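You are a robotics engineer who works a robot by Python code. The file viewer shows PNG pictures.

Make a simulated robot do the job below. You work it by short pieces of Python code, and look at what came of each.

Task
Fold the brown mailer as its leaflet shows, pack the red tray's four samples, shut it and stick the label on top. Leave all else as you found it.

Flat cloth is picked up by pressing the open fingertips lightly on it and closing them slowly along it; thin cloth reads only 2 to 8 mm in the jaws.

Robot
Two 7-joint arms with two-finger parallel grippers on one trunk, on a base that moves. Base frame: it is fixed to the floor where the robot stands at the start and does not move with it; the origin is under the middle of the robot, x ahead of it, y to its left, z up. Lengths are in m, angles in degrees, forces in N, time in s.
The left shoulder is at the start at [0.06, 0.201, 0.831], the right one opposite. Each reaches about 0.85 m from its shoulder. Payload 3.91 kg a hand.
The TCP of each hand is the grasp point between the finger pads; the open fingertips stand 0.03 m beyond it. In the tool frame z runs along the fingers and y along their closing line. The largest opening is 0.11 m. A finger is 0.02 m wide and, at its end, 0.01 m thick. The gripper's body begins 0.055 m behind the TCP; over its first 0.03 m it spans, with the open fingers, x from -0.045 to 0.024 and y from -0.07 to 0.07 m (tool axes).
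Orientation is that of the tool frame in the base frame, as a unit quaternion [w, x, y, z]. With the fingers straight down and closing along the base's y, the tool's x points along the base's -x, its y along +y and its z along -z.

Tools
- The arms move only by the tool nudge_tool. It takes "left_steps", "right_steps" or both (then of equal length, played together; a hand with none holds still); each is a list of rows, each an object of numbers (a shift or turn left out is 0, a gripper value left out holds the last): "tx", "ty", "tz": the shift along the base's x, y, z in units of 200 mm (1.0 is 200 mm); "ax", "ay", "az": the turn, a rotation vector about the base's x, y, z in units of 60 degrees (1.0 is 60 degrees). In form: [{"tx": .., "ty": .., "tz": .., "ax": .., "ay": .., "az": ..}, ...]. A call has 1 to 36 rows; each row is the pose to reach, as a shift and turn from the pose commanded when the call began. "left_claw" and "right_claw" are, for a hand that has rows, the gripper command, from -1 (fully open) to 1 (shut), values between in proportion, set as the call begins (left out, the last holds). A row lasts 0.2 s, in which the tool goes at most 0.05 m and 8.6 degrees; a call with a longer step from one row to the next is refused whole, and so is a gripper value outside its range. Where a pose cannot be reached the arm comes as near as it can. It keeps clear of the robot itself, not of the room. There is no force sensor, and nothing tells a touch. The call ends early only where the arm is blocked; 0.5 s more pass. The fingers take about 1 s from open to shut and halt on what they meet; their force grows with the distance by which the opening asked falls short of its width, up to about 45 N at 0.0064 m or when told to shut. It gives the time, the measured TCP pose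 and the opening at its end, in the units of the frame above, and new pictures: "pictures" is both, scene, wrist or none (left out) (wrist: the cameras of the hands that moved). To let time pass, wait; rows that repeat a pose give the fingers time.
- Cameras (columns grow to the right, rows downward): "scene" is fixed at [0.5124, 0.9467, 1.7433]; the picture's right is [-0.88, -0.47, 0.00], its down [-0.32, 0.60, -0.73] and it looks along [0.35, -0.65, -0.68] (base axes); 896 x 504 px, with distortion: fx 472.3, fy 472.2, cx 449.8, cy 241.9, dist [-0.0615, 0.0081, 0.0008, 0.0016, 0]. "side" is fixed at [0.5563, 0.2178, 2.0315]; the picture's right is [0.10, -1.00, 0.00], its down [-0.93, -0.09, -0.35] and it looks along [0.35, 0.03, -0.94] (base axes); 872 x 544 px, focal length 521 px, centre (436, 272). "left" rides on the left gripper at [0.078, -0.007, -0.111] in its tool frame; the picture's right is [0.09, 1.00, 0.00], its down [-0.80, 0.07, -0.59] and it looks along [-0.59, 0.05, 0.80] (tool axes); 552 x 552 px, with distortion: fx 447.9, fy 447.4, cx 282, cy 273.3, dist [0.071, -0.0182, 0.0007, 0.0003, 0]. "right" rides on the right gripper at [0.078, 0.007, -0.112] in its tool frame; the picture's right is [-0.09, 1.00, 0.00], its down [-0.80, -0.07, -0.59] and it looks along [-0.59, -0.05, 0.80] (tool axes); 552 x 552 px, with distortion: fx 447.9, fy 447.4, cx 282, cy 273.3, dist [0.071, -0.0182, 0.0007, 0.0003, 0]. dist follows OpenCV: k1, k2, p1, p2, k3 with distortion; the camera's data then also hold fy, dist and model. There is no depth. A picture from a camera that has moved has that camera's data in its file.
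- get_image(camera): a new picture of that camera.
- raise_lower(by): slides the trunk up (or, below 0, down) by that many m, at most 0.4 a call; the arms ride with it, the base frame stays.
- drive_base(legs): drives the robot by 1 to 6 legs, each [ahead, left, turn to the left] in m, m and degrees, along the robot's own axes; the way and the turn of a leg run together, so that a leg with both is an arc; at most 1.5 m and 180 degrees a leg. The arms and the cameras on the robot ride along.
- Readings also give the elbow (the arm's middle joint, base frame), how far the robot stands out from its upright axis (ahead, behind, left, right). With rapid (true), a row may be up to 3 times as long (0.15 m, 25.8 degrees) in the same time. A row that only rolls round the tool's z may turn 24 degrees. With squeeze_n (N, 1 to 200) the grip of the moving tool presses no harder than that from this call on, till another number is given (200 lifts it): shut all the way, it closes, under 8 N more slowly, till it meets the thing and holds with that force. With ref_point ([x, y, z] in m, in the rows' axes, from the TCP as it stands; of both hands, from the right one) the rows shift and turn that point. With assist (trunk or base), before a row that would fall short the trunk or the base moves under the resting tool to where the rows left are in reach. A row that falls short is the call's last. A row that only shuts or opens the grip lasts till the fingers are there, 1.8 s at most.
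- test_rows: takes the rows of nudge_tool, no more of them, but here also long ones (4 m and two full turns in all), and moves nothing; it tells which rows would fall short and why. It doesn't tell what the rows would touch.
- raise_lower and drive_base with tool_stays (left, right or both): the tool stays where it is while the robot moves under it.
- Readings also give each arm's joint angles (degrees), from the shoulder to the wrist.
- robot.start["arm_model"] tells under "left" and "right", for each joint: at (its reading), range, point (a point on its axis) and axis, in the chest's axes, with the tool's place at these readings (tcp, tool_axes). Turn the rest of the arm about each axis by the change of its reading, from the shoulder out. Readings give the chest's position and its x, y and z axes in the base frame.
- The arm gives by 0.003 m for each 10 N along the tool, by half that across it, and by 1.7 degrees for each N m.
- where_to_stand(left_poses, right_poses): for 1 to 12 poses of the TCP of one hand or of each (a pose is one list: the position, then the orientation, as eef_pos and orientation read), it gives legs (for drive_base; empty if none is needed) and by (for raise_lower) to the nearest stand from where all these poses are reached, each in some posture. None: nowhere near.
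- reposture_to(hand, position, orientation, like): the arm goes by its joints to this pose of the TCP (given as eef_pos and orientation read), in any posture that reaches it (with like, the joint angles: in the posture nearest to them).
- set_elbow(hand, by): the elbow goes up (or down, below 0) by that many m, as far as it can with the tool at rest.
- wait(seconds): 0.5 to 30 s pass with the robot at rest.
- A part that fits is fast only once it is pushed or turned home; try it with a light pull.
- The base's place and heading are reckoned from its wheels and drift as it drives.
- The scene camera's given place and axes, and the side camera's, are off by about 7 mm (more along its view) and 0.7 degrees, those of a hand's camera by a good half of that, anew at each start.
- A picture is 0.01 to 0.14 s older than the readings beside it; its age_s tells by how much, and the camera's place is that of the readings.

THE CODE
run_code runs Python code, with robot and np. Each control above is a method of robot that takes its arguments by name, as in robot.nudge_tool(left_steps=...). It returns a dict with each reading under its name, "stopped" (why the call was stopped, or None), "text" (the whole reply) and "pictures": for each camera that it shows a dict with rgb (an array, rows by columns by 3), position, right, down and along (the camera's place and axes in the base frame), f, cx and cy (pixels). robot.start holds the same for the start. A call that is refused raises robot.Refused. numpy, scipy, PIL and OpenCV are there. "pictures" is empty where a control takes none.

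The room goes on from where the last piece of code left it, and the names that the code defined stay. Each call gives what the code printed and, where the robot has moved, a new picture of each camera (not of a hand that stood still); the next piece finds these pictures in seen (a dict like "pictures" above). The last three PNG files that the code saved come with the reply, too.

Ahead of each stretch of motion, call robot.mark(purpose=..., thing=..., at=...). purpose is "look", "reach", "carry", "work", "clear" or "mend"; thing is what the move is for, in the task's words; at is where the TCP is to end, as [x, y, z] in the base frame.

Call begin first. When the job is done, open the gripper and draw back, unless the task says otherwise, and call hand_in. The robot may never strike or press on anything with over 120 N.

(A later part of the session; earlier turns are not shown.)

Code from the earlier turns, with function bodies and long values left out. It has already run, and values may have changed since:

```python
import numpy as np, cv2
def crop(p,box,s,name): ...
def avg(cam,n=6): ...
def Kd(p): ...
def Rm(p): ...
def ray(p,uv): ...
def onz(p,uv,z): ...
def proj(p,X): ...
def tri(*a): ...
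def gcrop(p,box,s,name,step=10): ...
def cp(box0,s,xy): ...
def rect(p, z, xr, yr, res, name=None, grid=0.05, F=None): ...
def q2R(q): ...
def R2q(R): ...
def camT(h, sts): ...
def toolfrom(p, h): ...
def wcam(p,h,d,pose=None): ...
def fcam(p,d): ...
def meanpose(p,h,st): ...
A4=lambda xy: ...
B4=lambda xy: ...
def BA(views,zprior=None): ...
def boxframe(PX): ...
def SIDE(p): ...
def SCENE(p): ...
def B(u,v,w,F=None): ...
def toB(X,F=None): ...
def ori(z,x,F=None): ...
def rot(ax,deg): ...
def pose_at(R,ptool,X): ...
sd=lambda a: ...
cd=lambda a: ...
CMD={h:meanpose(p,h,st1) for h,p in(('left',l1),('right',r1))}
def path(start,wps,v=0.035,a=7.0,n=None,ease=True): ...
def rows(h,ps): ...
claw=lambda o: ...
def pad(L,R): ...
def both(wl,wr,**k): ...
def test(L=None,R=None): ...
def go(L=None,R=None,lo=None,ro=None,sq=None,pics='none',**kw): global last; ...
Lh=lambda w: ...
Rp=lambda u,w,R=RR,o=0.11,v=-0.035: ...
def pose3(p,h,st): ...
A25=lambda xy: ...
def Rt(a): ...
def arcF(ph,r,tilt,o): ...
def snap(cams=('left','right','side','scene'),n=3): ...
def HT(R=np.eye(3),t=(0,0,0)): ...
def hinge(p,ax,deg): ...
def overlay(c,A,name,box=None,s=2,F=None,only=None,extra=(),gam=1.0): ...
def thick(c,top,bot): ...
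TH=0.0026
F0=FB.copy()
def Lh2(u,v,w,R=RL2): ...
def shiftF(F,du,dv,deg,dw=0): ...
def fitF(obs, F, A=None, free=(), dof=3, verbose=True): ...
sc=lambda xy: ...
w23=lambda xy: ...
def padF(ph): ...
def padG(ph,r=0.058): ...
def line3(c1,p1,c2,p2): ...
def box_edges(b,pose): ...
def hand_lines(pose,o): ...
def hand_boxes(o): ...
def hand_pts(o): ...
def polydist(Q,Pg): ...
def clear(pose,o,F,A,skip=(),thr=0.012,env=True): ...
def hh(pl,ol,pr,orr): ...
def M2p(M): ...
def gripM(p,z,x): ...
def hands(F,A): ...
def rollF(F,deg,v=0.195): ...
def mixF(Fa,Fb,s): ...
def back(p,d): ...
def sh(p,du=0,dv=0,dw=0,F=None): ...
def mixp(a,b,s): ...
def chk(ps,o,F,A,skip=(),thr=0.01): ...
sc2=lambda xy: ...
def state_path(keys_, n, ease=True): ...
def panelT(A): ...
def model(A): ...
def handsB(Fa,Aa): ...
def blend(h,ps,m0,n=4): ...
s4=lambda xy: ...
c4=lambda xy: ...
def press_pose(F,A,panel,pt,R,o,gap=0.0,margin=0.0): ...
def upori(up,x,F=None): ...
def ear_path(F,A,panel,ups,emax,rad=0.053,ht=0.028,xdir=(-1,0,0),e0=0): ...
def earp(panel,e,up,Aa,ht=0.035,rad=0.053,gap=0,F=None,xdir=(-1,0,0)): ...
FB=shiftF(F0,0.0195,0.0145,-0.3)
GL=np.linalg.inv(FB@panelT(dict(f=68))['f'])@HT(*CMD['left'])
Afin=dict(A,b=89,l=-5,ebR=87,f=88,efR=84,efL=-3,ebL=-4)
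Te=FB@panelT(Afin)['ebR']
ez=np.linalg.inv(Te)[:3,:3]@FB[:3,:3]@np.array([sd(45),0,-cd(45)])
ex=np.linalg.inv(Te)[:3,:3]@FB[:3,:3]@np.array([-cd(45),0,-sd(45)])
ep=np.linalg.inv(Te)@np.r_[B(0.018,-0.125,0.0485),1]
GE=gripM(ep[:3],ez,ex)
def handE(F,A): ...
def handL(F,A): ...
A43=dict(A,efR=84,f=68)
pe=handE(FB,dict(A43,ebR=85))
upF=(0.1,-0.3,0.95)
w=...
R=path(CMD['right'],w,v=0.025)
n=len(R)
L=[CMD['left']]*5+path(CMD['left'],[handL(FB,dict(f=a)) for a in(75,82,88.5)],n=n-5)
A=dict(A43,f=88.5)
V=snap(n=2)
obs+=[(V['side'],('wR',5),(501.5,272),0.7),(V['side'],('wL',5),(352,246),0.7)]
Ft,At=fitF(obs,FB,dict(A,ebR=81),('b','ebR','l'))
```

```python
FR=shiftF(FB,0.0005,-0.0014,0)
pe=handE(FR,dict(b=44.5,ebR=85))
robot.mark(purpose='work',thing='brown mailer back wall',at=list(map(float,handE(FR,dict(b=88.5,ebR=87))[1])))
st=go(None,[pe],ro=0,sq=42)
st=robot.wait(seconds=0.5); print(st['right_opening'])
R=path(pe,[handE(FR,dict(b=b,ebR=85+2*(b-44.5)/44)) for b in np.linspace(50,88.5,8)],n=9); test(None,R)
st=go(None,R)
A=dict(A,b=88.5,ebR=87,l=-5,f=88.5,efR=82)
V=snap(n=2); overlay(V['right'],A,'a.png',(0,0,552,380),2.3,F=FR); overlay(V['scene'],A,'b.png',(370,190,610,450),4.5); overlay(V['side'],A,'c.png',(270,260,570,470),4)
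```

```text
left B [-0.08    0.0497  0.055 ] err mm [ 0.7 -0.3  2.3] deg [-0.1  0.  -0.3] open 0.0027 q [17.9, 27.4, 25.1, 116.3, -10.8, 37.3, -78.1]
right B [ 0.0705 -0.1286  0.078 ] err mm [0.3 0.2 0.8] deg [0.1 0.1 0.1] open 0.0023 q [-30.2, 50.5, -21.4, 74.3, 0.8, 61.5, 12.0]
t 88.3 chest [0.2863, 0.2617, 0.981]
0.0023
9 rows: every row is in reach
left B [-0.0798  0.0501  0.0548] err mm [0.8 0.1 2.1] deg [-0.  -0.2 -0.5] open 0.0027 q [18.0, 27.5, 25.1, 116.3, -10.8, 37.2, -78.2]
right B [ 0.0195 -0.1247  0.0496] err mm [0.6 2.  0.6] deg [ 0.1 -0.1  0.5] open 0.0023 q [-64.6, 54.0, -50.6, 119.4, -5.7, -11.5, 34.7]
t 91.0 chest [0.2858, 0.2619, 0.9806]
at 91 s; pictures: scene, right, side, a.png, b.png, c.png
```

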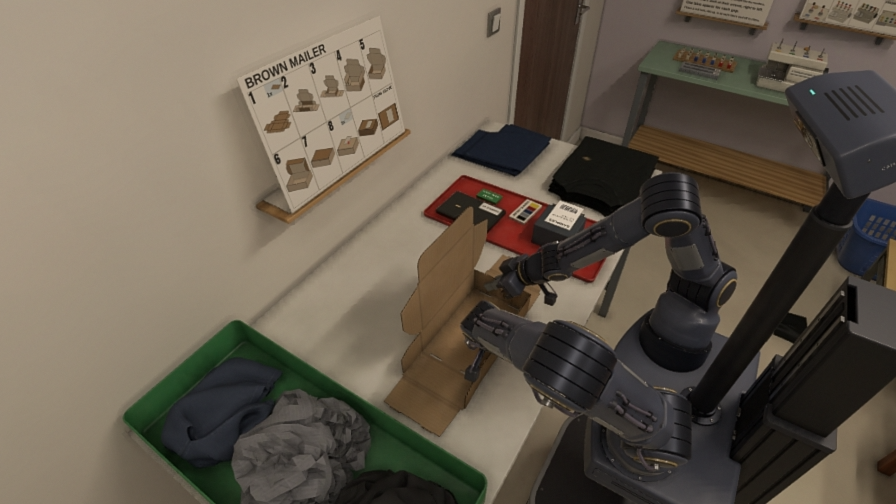

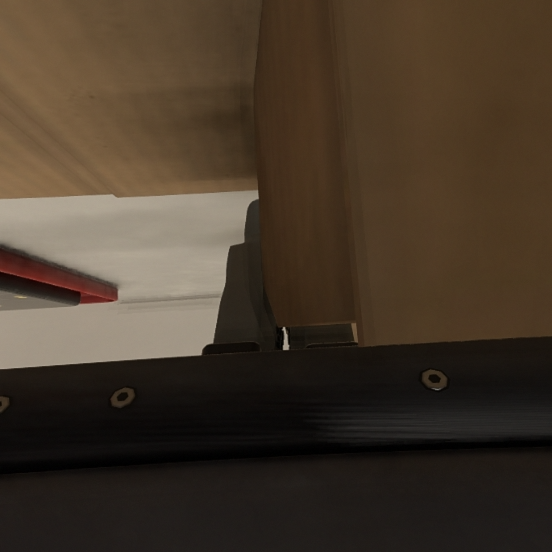

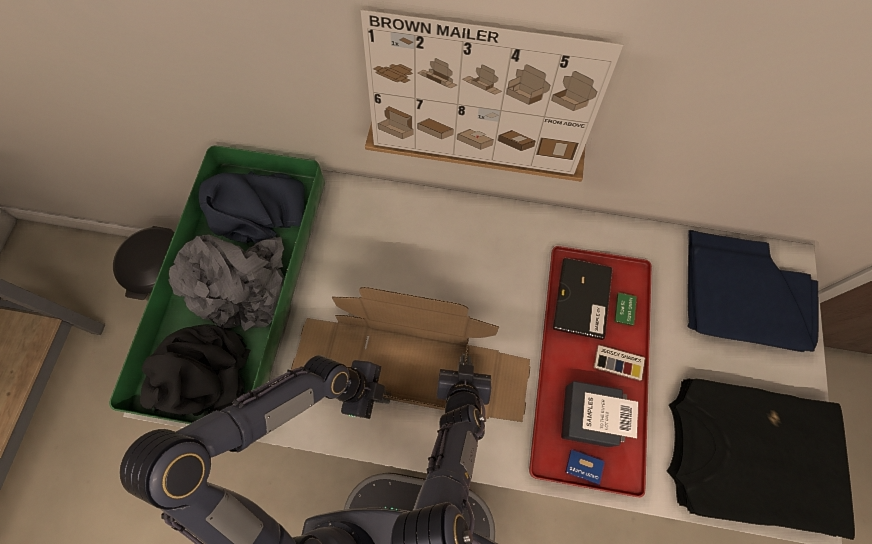

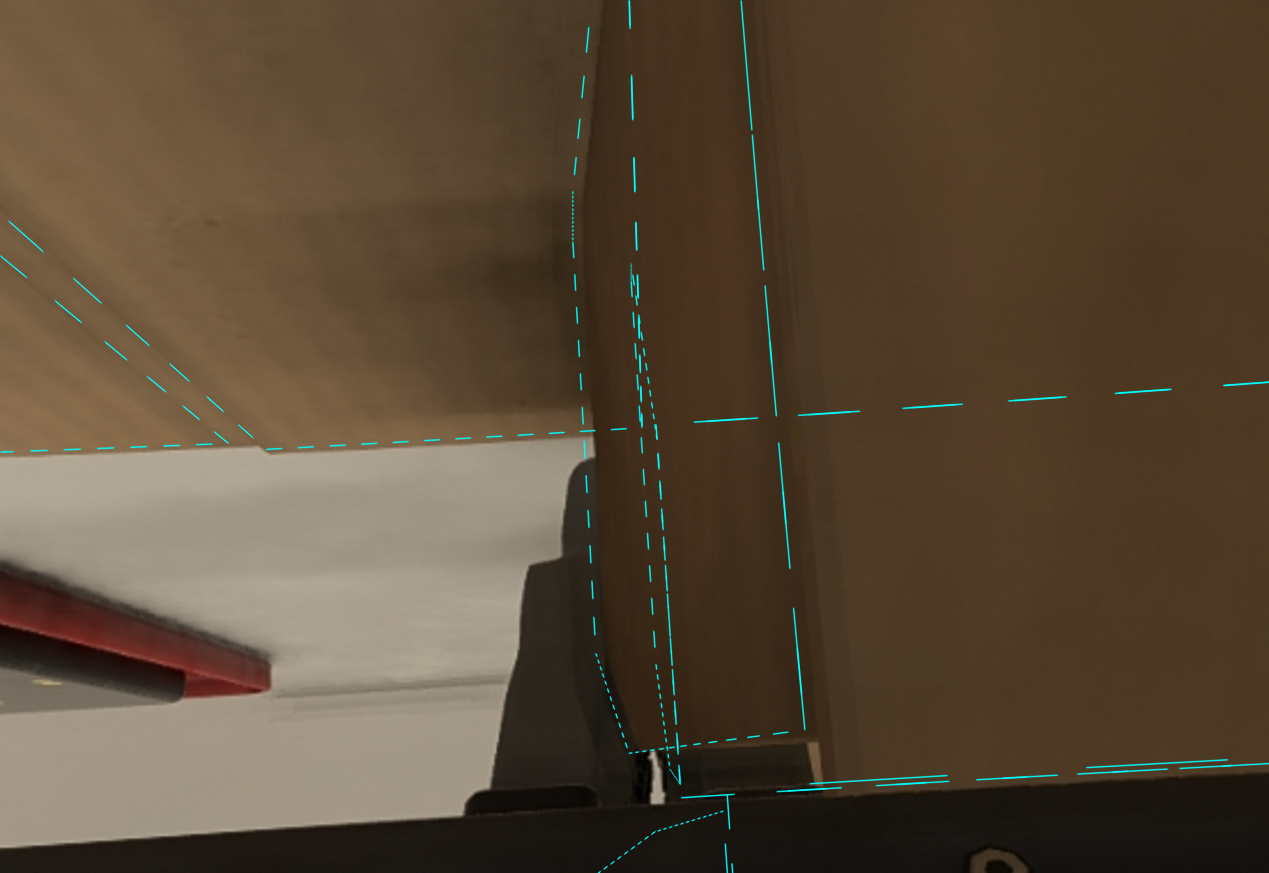

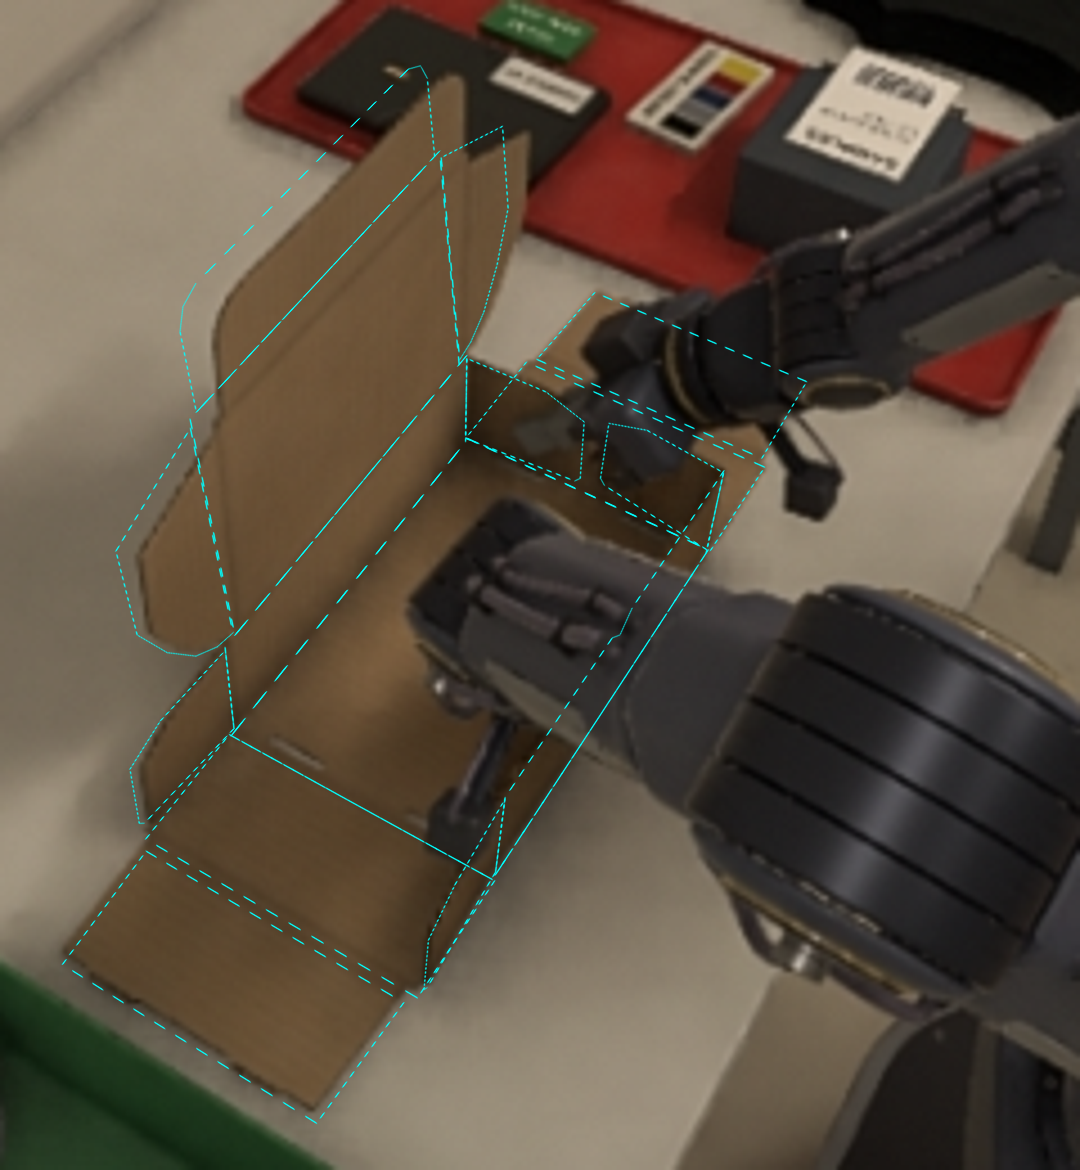

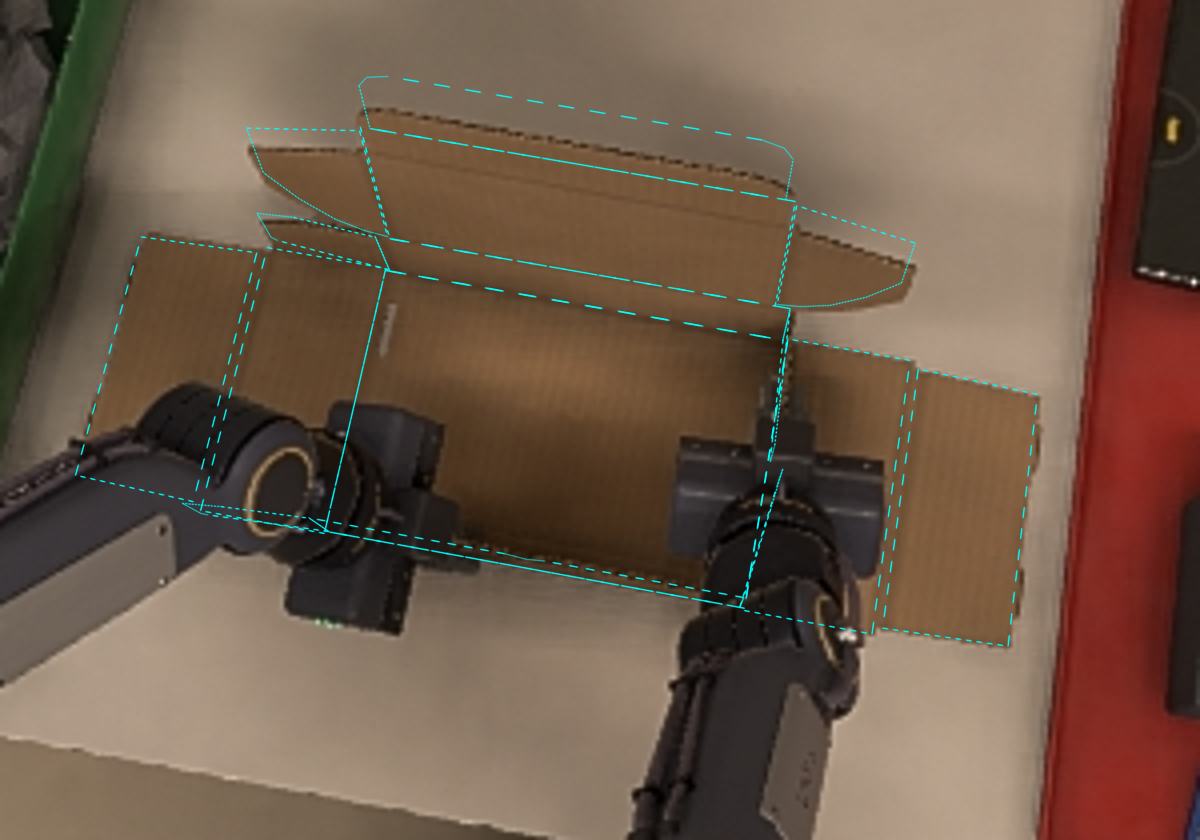

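```python
A=dict(A,l=1,f=86.5,efL=-3,ebL=-2,efR=81)
efl=ear_path(FB,A,'efL',[(0,(-0.2,0.35,0.9)),(60,(-0.15,0.4,0.9)),(170,(0.1,0.25,0.96))],170,ht=0.036,e0=-3)
for p,A2 in efl: print(round(A2['efL']),toB(p[1]+p[0][:,2]*0.03).round(3),clear(p,0,FB,A2,('efL',),0.008),hh(CMD['right'],0,p,0))
A1=dict(A,efL=85,b=88)
ebl=ear_path(FB,A1,'ebL',[(0,(0.0,0.75,0.66)),(60,(-0.15,0.68,0.72)),(110,(-0.25,0.5,0.83)),(170,(-0.55,0.2,0.8))],170,ht=0.036,rad=0.05,e0=-2)
for p,A2 in ebl: print(round(A2['ebL']),toB(p[1]+p[0][:,2]*0.03).round(3),clear(p,0,FB,A2,('ebL',),0.008),hh(CMD['right'],0,p,0))
q0=efl[0][0]; qa=sh(q0,-0.008); qb=back(qa,0.055)
cur=CMD['left']; u1=sh(cur,0,0.005,0.06)
La=[sh(cur,0,0,0.0003),sh(cur,0,0,0.001)]+path(cur,[u1,sh(mixp(u1,qb,0.55),-0.01,0,0.012),qb],v=0.03,a=7.5)
chk(La[4:],0.024,FB,A,(),0.005); print([hh(CMD['right'],0,p,0.02) for p in La])
test(La+[qa]+[p for p,_ in efl[::3]]+[p for p,_ in ebl[::3]]+[ebl[-1][0]])
```

```text
-3 [-0.096  0.171  0.03 ] {} 225
13 [-0.084  0.174  0.031] {} 227
28 [-0.07   0.174  0.032] {} 227
44 [-0.056  0.169  0.033] {} 222
60 [-0.043  0.16   0.034] {} 214
76 [-0.033  0.147  0.034] {} 198
91 [-0.028  0.132  0.035] {} 180
107 [-0.026  0.119  0.035] {} 165
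123 [-0.027  0.105  0.034] {} 149
139 [-0.033  0.091  0.034] {} 132
154 [-0.044  0.079  0.033] {} 117
170 [-0.058  0.07   0.033] {} 106
-2 [0.096 0.166 0.032] {'body/bin': 8} 256
14 [0.083 0.169 0.033] {'body/bin': 6} 254
29 [0.071 0.169 0.033] {'body/bin': 7} 250
45 [0.058 0.165 0.033] {} 243
61 [0.046 0.157 0.034] {} 232
76 [0.037 0.145 0.034] {} 219
92 [0.031 0.131 0.034] {} 201
107 [0.029 0.118 0.034] {} 180
123 [0.031 0.105 0.034] {} 159
139 [0.036 0.093 0.033] {} 138
154 [0.046 0.081 0.033] {} 118
170 [0.06  0.073 0.033] {} 101
[106, 106, 106, 103, 106, 112, 120, 129, 141, 154, 167, 178, 189, 200, 211, 223, 235, 244, 249]
29 rows: every row is in reach
at 91 s; pictures: scene, side
```

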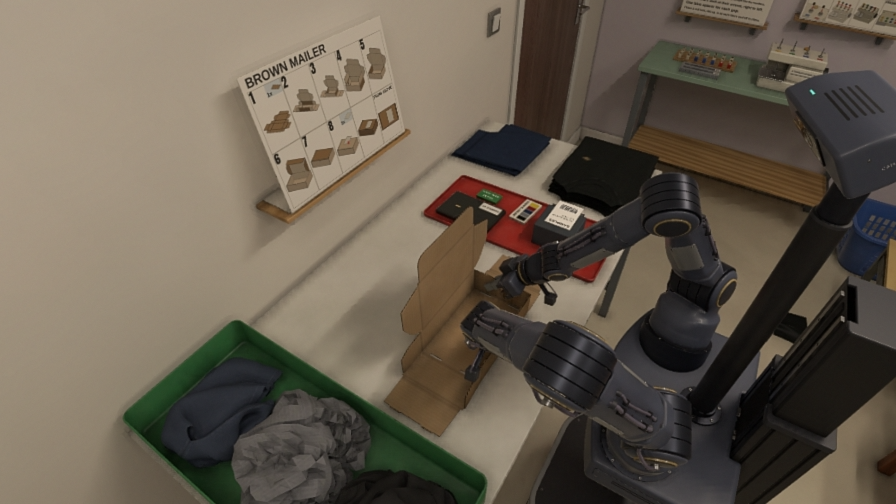

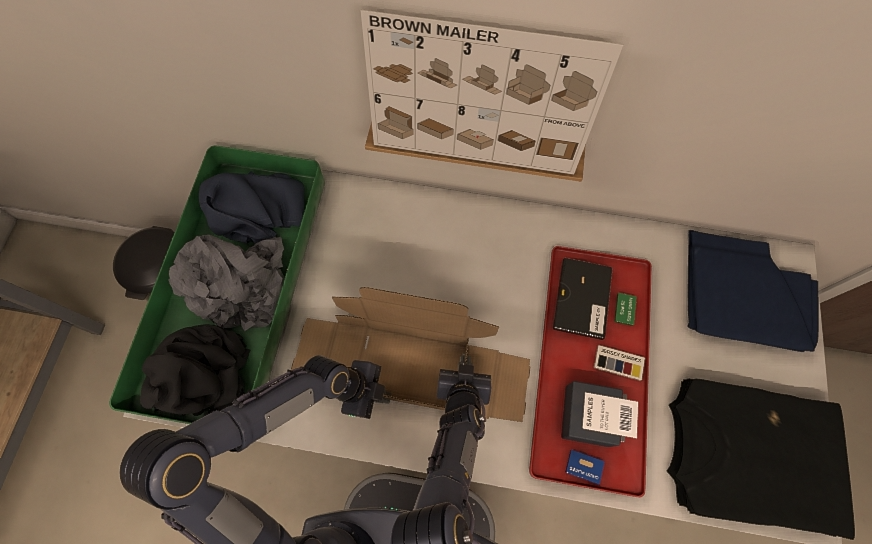

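```python
AE=dict(b=88,ebR=87)
Fp=shiftF(rollF(FR,-2.3,-0.1235),0,0,0,-0.0008)
pR=handE(Fp,AE)
Rr=[CMD['right']]*2+path(CMD['right'],[pR],n=3,ease=False)
robot.mark(purpose='reach',thing='brown mailer front left ear',at=list(map(float,qa[1])))
test(La,Rr)
st=go(La,Rr,lo=0.024)
V=snap(n=2); overlay(V['left'],A,'a.png',(0,0,552,380),2.3); overlay(V['scene'],A,'b.png',(370,190,610,450),4.5); overlay(V['side'],A,'c.png',(270,260,570,470),4)
```

```text
19 rows: every row is in reach
left B [-0.1222  0.2039  0.1103] err mm [-0.6  2.6  2.3] deg [-0.2  0.1 -0.2] open 0.0246 q [30.0, 3.8, 10.1, 120.7, 6.3, 45.4, -24.3]
right B [ 0.0204 -0.1244  0.0491] err mm [1.  0.2 0.3] deg [ 1.5  0.1 -0.5] open 0.0022 q [-65.5, 54.7, -51.2, 118.4, -4.9, -9.3, 34.9]
t 95.6 chest [0.2856, 0.262, 0.9806]
at 96 s; pictures: scene, left, side, a.png, b.png, c.png
```

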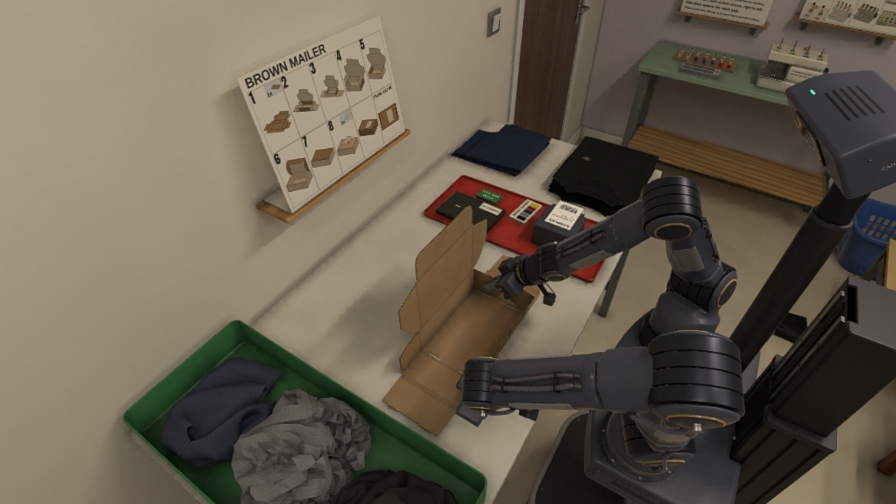

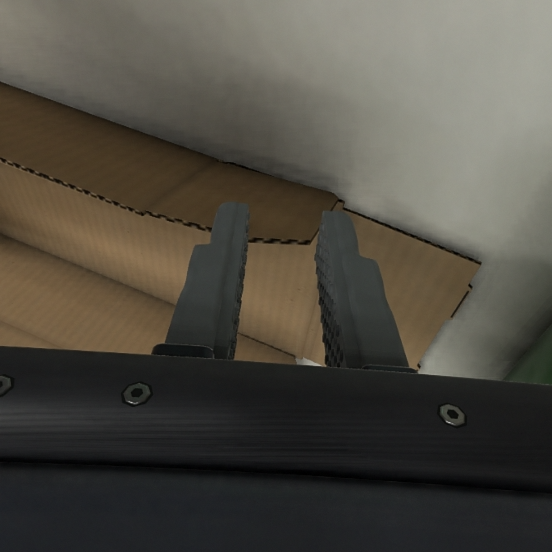

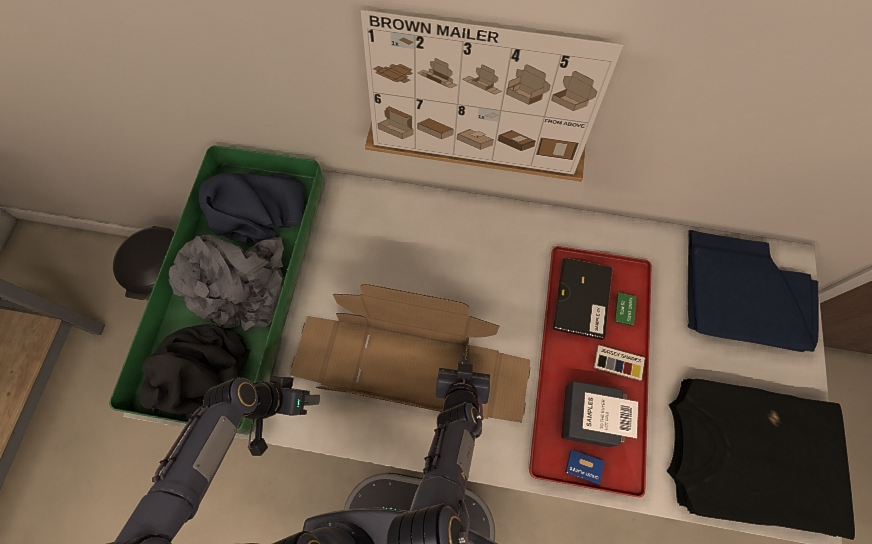

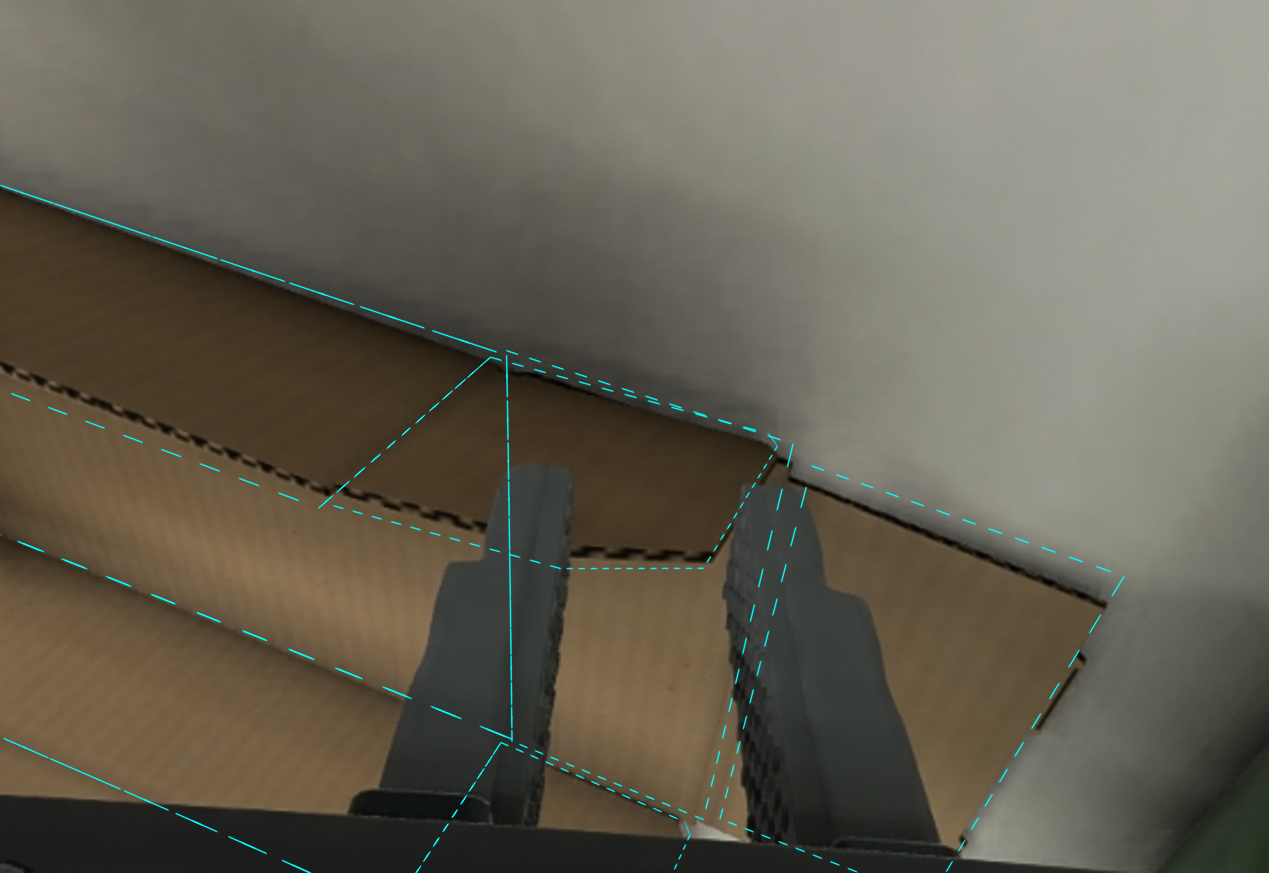

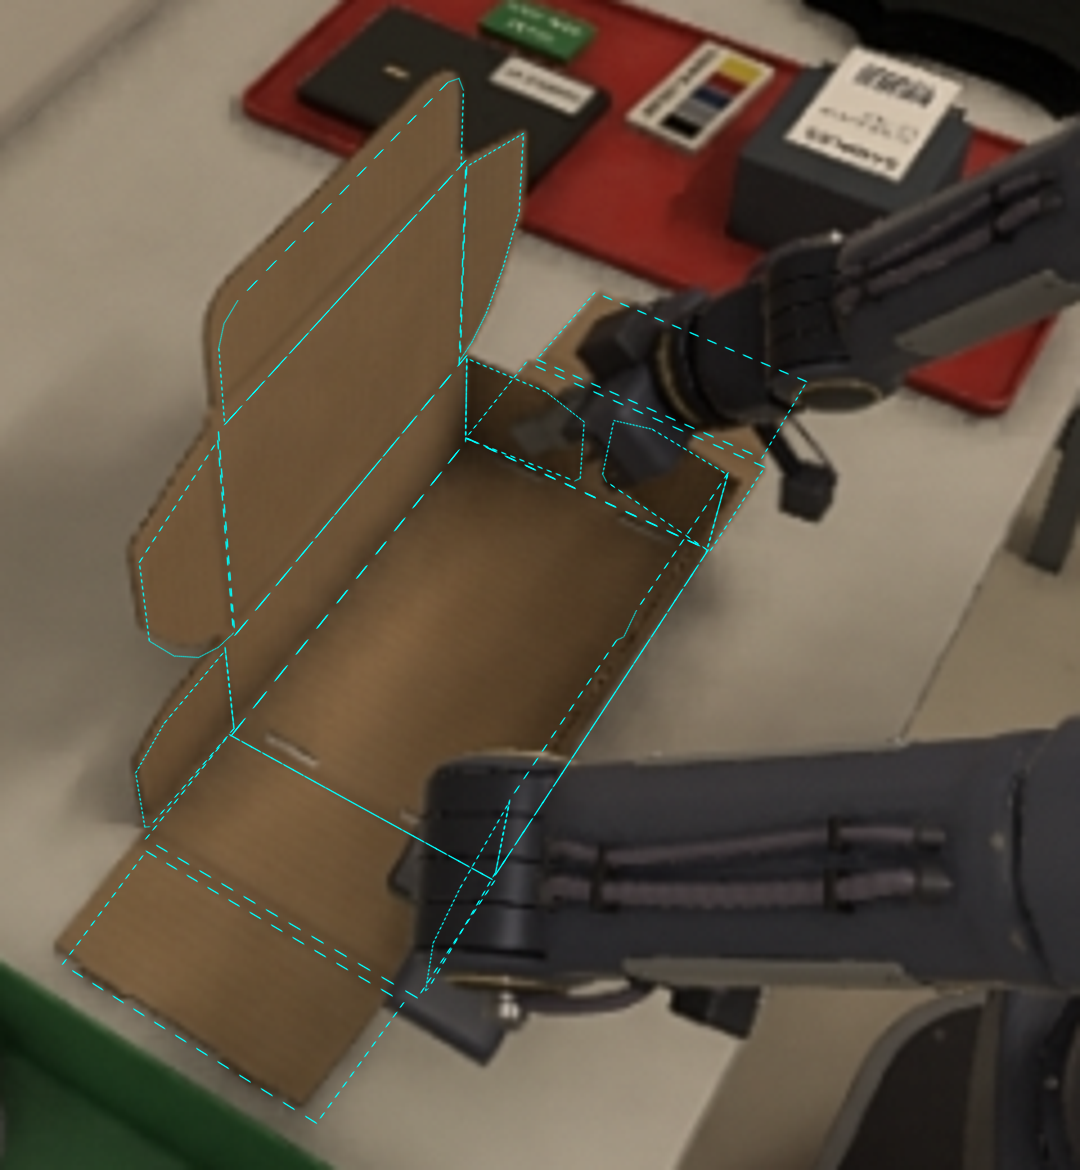

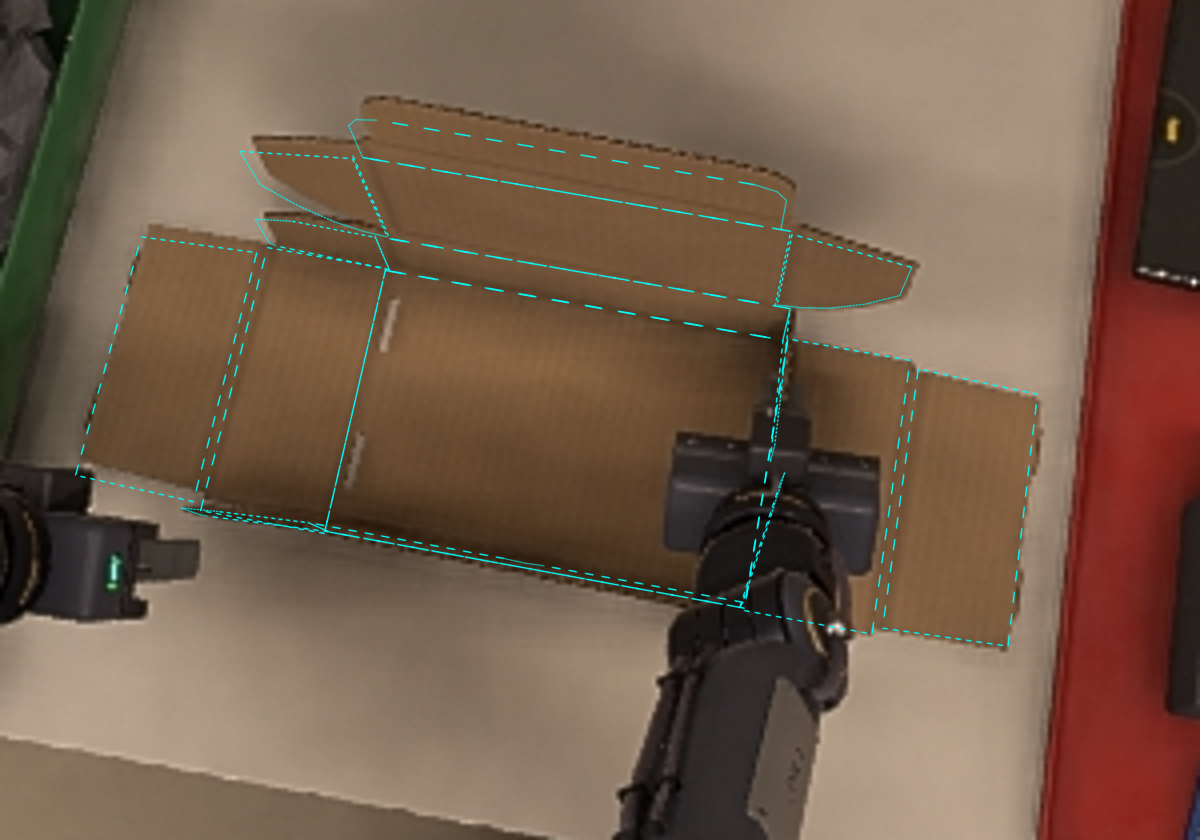

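```python
s4b=lambda xy:cp((270,260),4,xy); c45=lambda xy:cp((370,190),4.5,xy)
obs=[(V['side'],p,s4b(xy),0.5) for p,xy in [(('wR',5),(919,263)),(('wL',5),(253,139)),(('ebL',3),(263,214)),((.0584,.1171,0),(396,299)),((.0254,.1171,0),(385,351)),((-.0254,.1171,0),(361,432)),(('iR',1),(1009,647)),(('iR',2),(1039,395)),(('iL',2),(148,226))]]
obs+=[(V['left'],p,w23(xy),2) for p,xy in [(('iL',1),(1106,606)),(('efL',3),(712,562)),(('sL',1),(791,464))]]
obs+=[(V['scene'],p,c45(xy),0.5) for p,xy in [(('iL',2),(54,945)),(('iL',1),(305,1104)),((.0584,.1171,0),(268,738)),((.0254,.1171,0),(317,763))]]
FB,A=fitF(obs,FB,dict(A,f=82),('f','l','ebL'))
efl=ear_path(FB,A,'efL',[(0,(-0.2,0.35,0.9)),(60,(-0.15,0.4,0.9)),(170,(0.1,0.25,0.96))],171,ht=0.033,e0=-3)
qa=sh(efl[0][0],-0.007)
L=path(CMD['left'],[qa],n=4); L+=path(qa,[p for p,_ in efl],n=14,ease=False)
chk(L[:4],0.01,FB,A,(),0.004); test(L)
robot.mark(purpose='work',thing='brown mailer front left ear',at=list(map(float,L[-1][1])))
st=go(L,lo=0)
V=snap(n=2); overlay(V['left'],dict(A,efL=171),'a.png',(0,0,552,380),2.3); overlay(V['side'],A,'c.png',(270,260,570,470),4)
```

```text
centre in F0 [0.023  0.0121 0.    ] yaw -1.27 {'f': 78.6, 'l': 0.2, 'ebL': 0.4} res [ 0.1  0.5 -1.3 -0.8 -0.3 -0.1 -0.4 -1.2 -1.5 -0.7  0.2  0.5  0.1  0.5  1.9  0.9  1.  -0.6 -0.8 -1.3 -2.1 -0.6 -1.8  0.3 -0.3  2.1 -1.   3.3 -1.3 -1.4 -0.
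  0.7]
18 rows: every row is in reach
left B [-0.0619  0.0762  0.0623] err mm [-1.3 -0.7  1.4] deg [-0.1 -0.2  0.1] open 0.0001 q [-0.6, 29.4, 5.5, 105.2, -9.9, 52.2, 11.2]
right B [ 0.0177 -0.1205  0.0506] err mm [-0.2  1.4  1.8] deg [ 1.4 -0.1 -0.1] open 0.0022 q [-65.7, 54.8, -51.2, 118.5, -4.9, -9.4, 34.8]
t 99.6 chest [0.286, 0.2617, 0.9806]
at 100 s; pictures: scene, left, side, a.png, c.png
```

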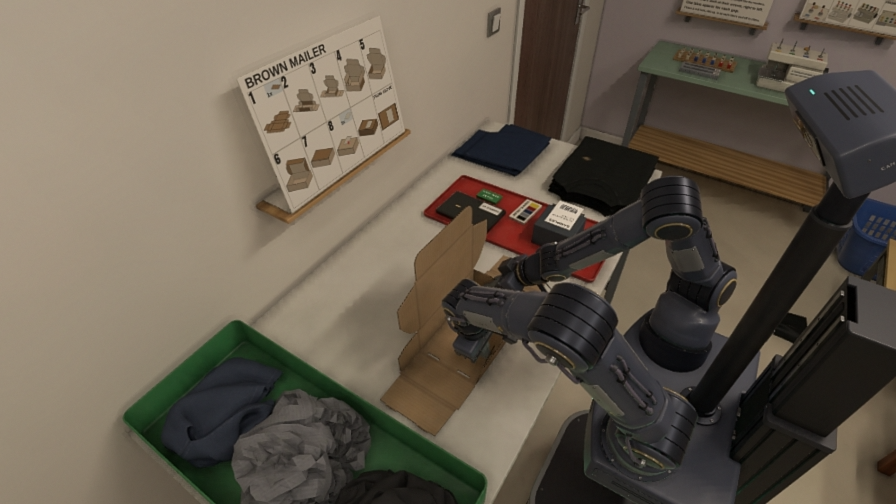

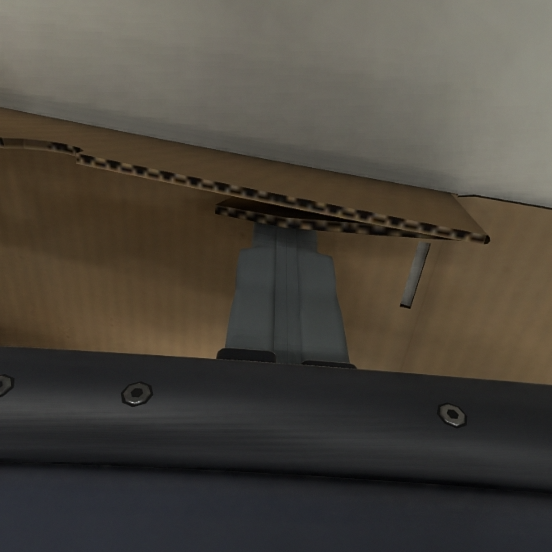

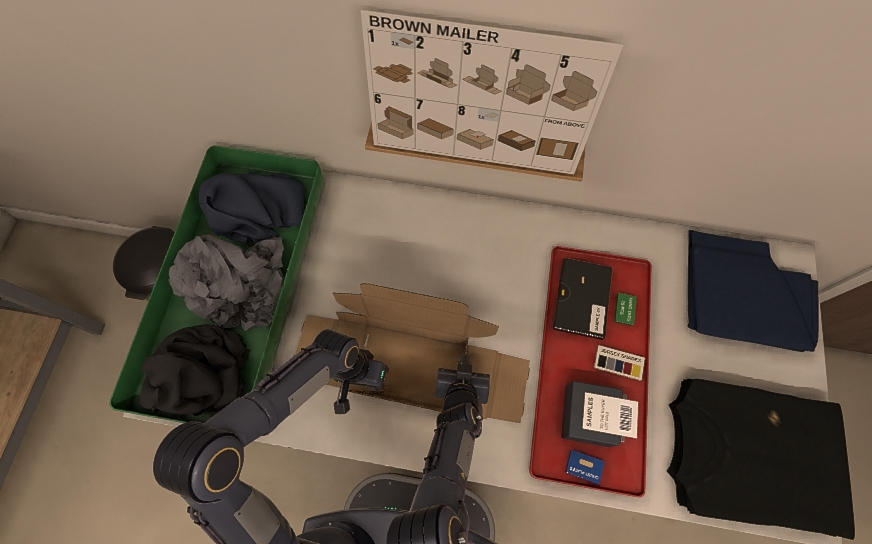

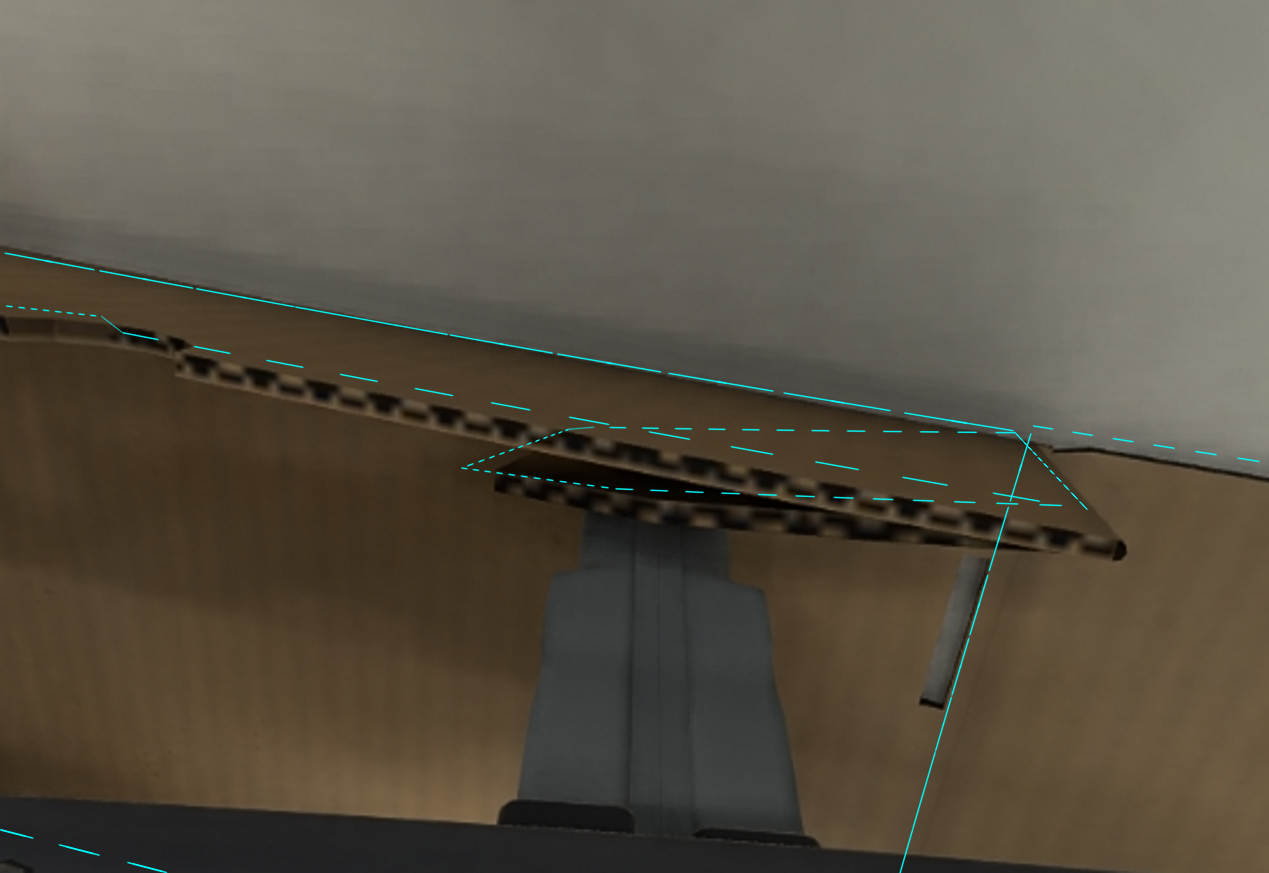

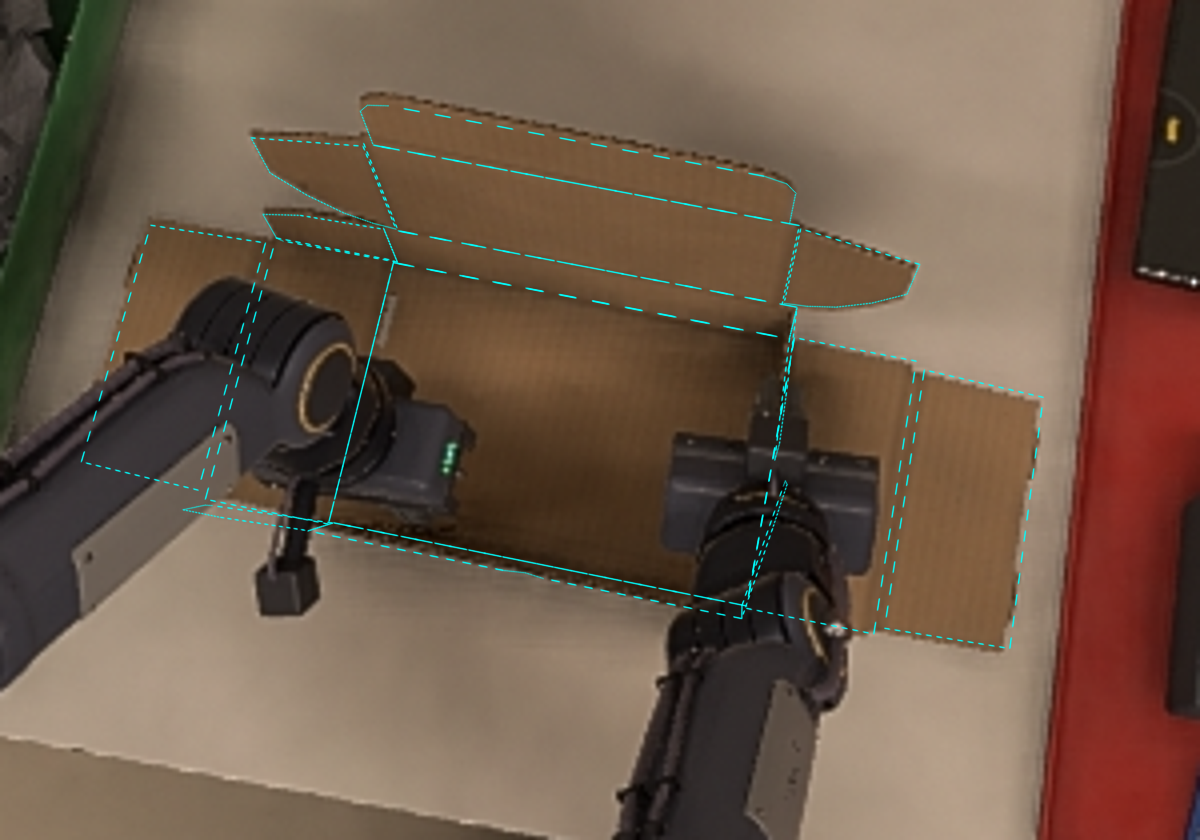

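```python
FB=shiftF(FB,0.0008,0.002,-0.15); A=dict(A,f=80.5,efL=86,b=88,ebL=0)
upFL=(0.1,0.25,0.96)
ebl=ear_path(FB,A,'ebL',[(0,(0.03,0.69,0.72)),(60,(-0.12,0.62,0.77)),(110,(-0.25,0.48,0.84)),(170,(-0.55,0.2,0.8))],171,ht=0.034,rad=0.051,e0=0)
for p,A2 in ebl:
    c=clear(p,0,FB,A2,('ebL',),0.009)
    if c: print(round(A2['ebL']),c)
qa=sh(ebl[0][0],0.007); qb=sh(back(qa,0.03),0,0.022,0.008)
w=[earp('efL',135,upFL,A,ht=0.04),earp('efL',100,(0,0.35,0.93),A,ht=0.052,rad=0.06),sh(mixp(earp('efL',90,(0,0.4,0.9),A,ht=0.06,rad=0.06),qb,0.45),0,0.015,0.012),qb,qa]
L=path(CMD['left'],w,v=0.024); chk(L[3:],0,FB,A,(),0.007); print(len(L)); test(L)
```

```text
171 {'cam/f': 8}
  row 0 {'tipp/efL': 0, 'finp/efL': 6, 'tipm/efL': 0, 'finm/efL': 6}
  row 1 {'tipm/efL': 0}
  row 7 {'body/bin': 6}
  row 8 {'body/bin': -1}
  row 9 {'body/bin': 1}
  row 10 {'body/bin': 6}
  row 11 {'finm/ebL': 7}
15
15 rows: every row is in reach
at 100 s; pictures: scene, side
```

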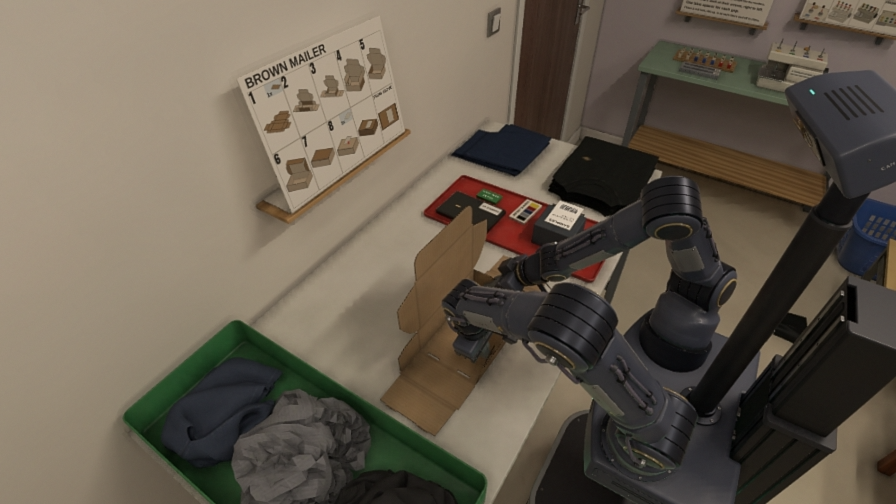

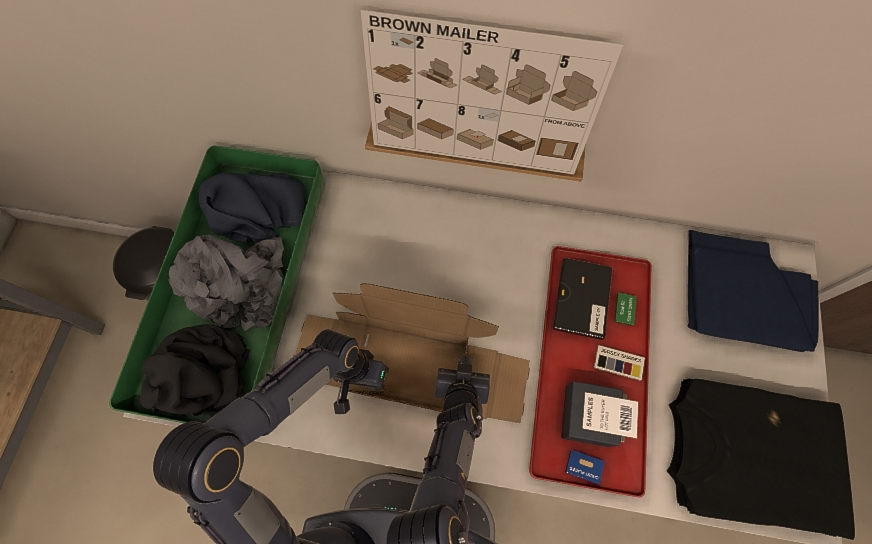

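```python
def tipat(up,u,v,w,x=(-1,0,0),F=None): return pose_at(upori(up,x,F),(0,0,0.03),B(u,v,w,F))
qc=tipat((-0.05,0.56,0.83),0.045,0.205,0.072); qb=tipat((0.03,0.6,0.8),0.098,0.212,0.066); qd=tipat((0.03,0.66,0.75),0.106,0.19,0.05)
w=[earp('efL',135,upFL,A,ht=0.04),earp('efL',100,(0,0.35,0.93),A,ht=0.045,rad=0.056),tipat((0,0.42,0.9),-0.015,0.16,0.06),qc,qb,qd,qa]
L=path(CMD['left'],w,v=0.022); chk(L[5:],0,FB,A,(),0.012); print(len(L)); test(L)
```

```text
row 7 {'body/bin': 11}
  row 8 {'body/bin': 12}
  row 9 {'body/bin': 10, 'tipp/ebL': 10, 'finp/ebL': 10, 'tipm/ebL': 10, 'finm/ebL': 10}
  row 10 {'tipp/ebL': 7, 'finp/ebL': 7, 'tipm/ebL': 7, 'finm/ebL': 7}
16
16 rows: every row is in reach
at 100 s; pictures: scene, side
```

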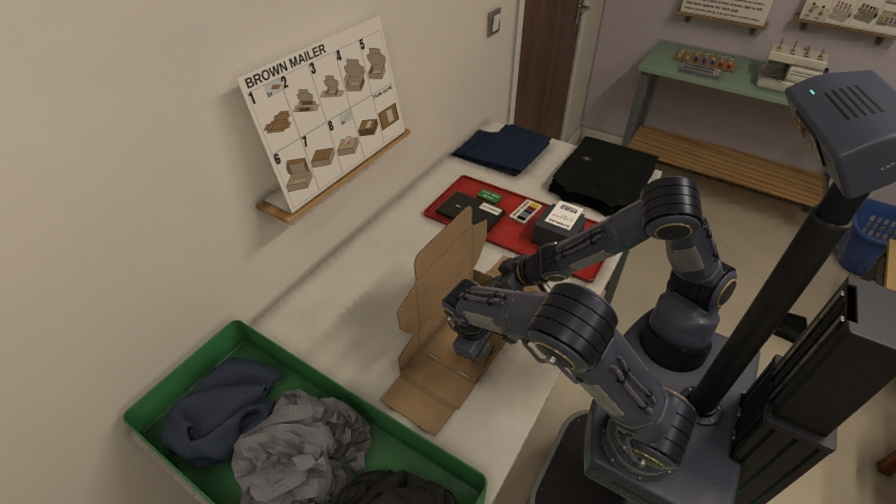

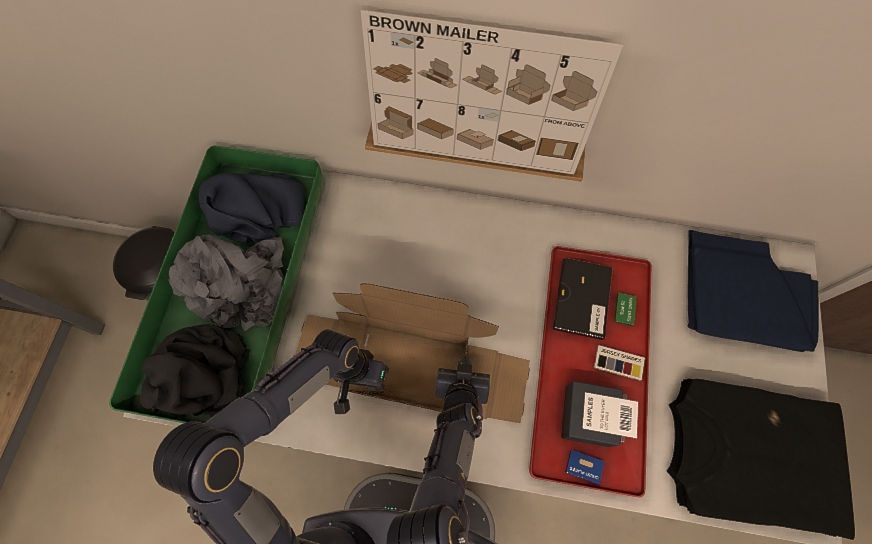

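```python
robot.mark(purpose='reach',thing='brown mailer back left ear',at=list(map(float,qa[1])))
st=go(L)
L=path(qa,[p for p,_ in ebl],n=14); test(L)
robot.mark(purpose='work',thing='brown mailer back left ear',at=list(map(float,L[-1][1])))
st=go(L)
V=snap(n=2); overlay(V['left'],dict(A,ebL=171),'a.png',(0,0,552,380),2.3); overlay(V['side'],dict(A,ebL=171),'c.png',(270,260,570,470),4)
```

```text
left B [0.1007 0.1889 0.054 ] err mm [-0.1 -0.1  2.4] deg [-0.3  0.3 -0.2] open 0.0001 q [24.0, 55.5, 13.0, 54.5, 11.6, 80.4, -20.2]
right B [ 0.0173 -0.1224  0.0506] err mm [-0.1  1.5  1.8] deg [ 1.6  0.  -0.1] open 0.0022 q [-65.7, 54.7, -51.2, 118.6, -4.8, -9.5, 34.8]
t 103.3 chest [0.2863, 0.2621, 0.9806]
14 rows: every row is in reach
left B [0.0437 0.0796 0.0565] err mm [0.1 1.9 1.6] deg [-0.6 -0.  -0.4] open 0.0001 q [-12.4, 31.5, -11.4, 112.4, -2.4, 3.7, 3.5]
right B [ 0.0185 -0.1245  0.0515] err mm [ 1.1 -0.7  2.7] deg [ 1.2  0.5 -0.5] open 0.0022 q [-65.4, 54.6, -51.1, 118.1, -4.9, -8.4, 34.8]
t 106.5 chest [0.2858, 0.2618, 0.9806]
at 107 s; pictures: scene, left, side, a.png, c.png
```

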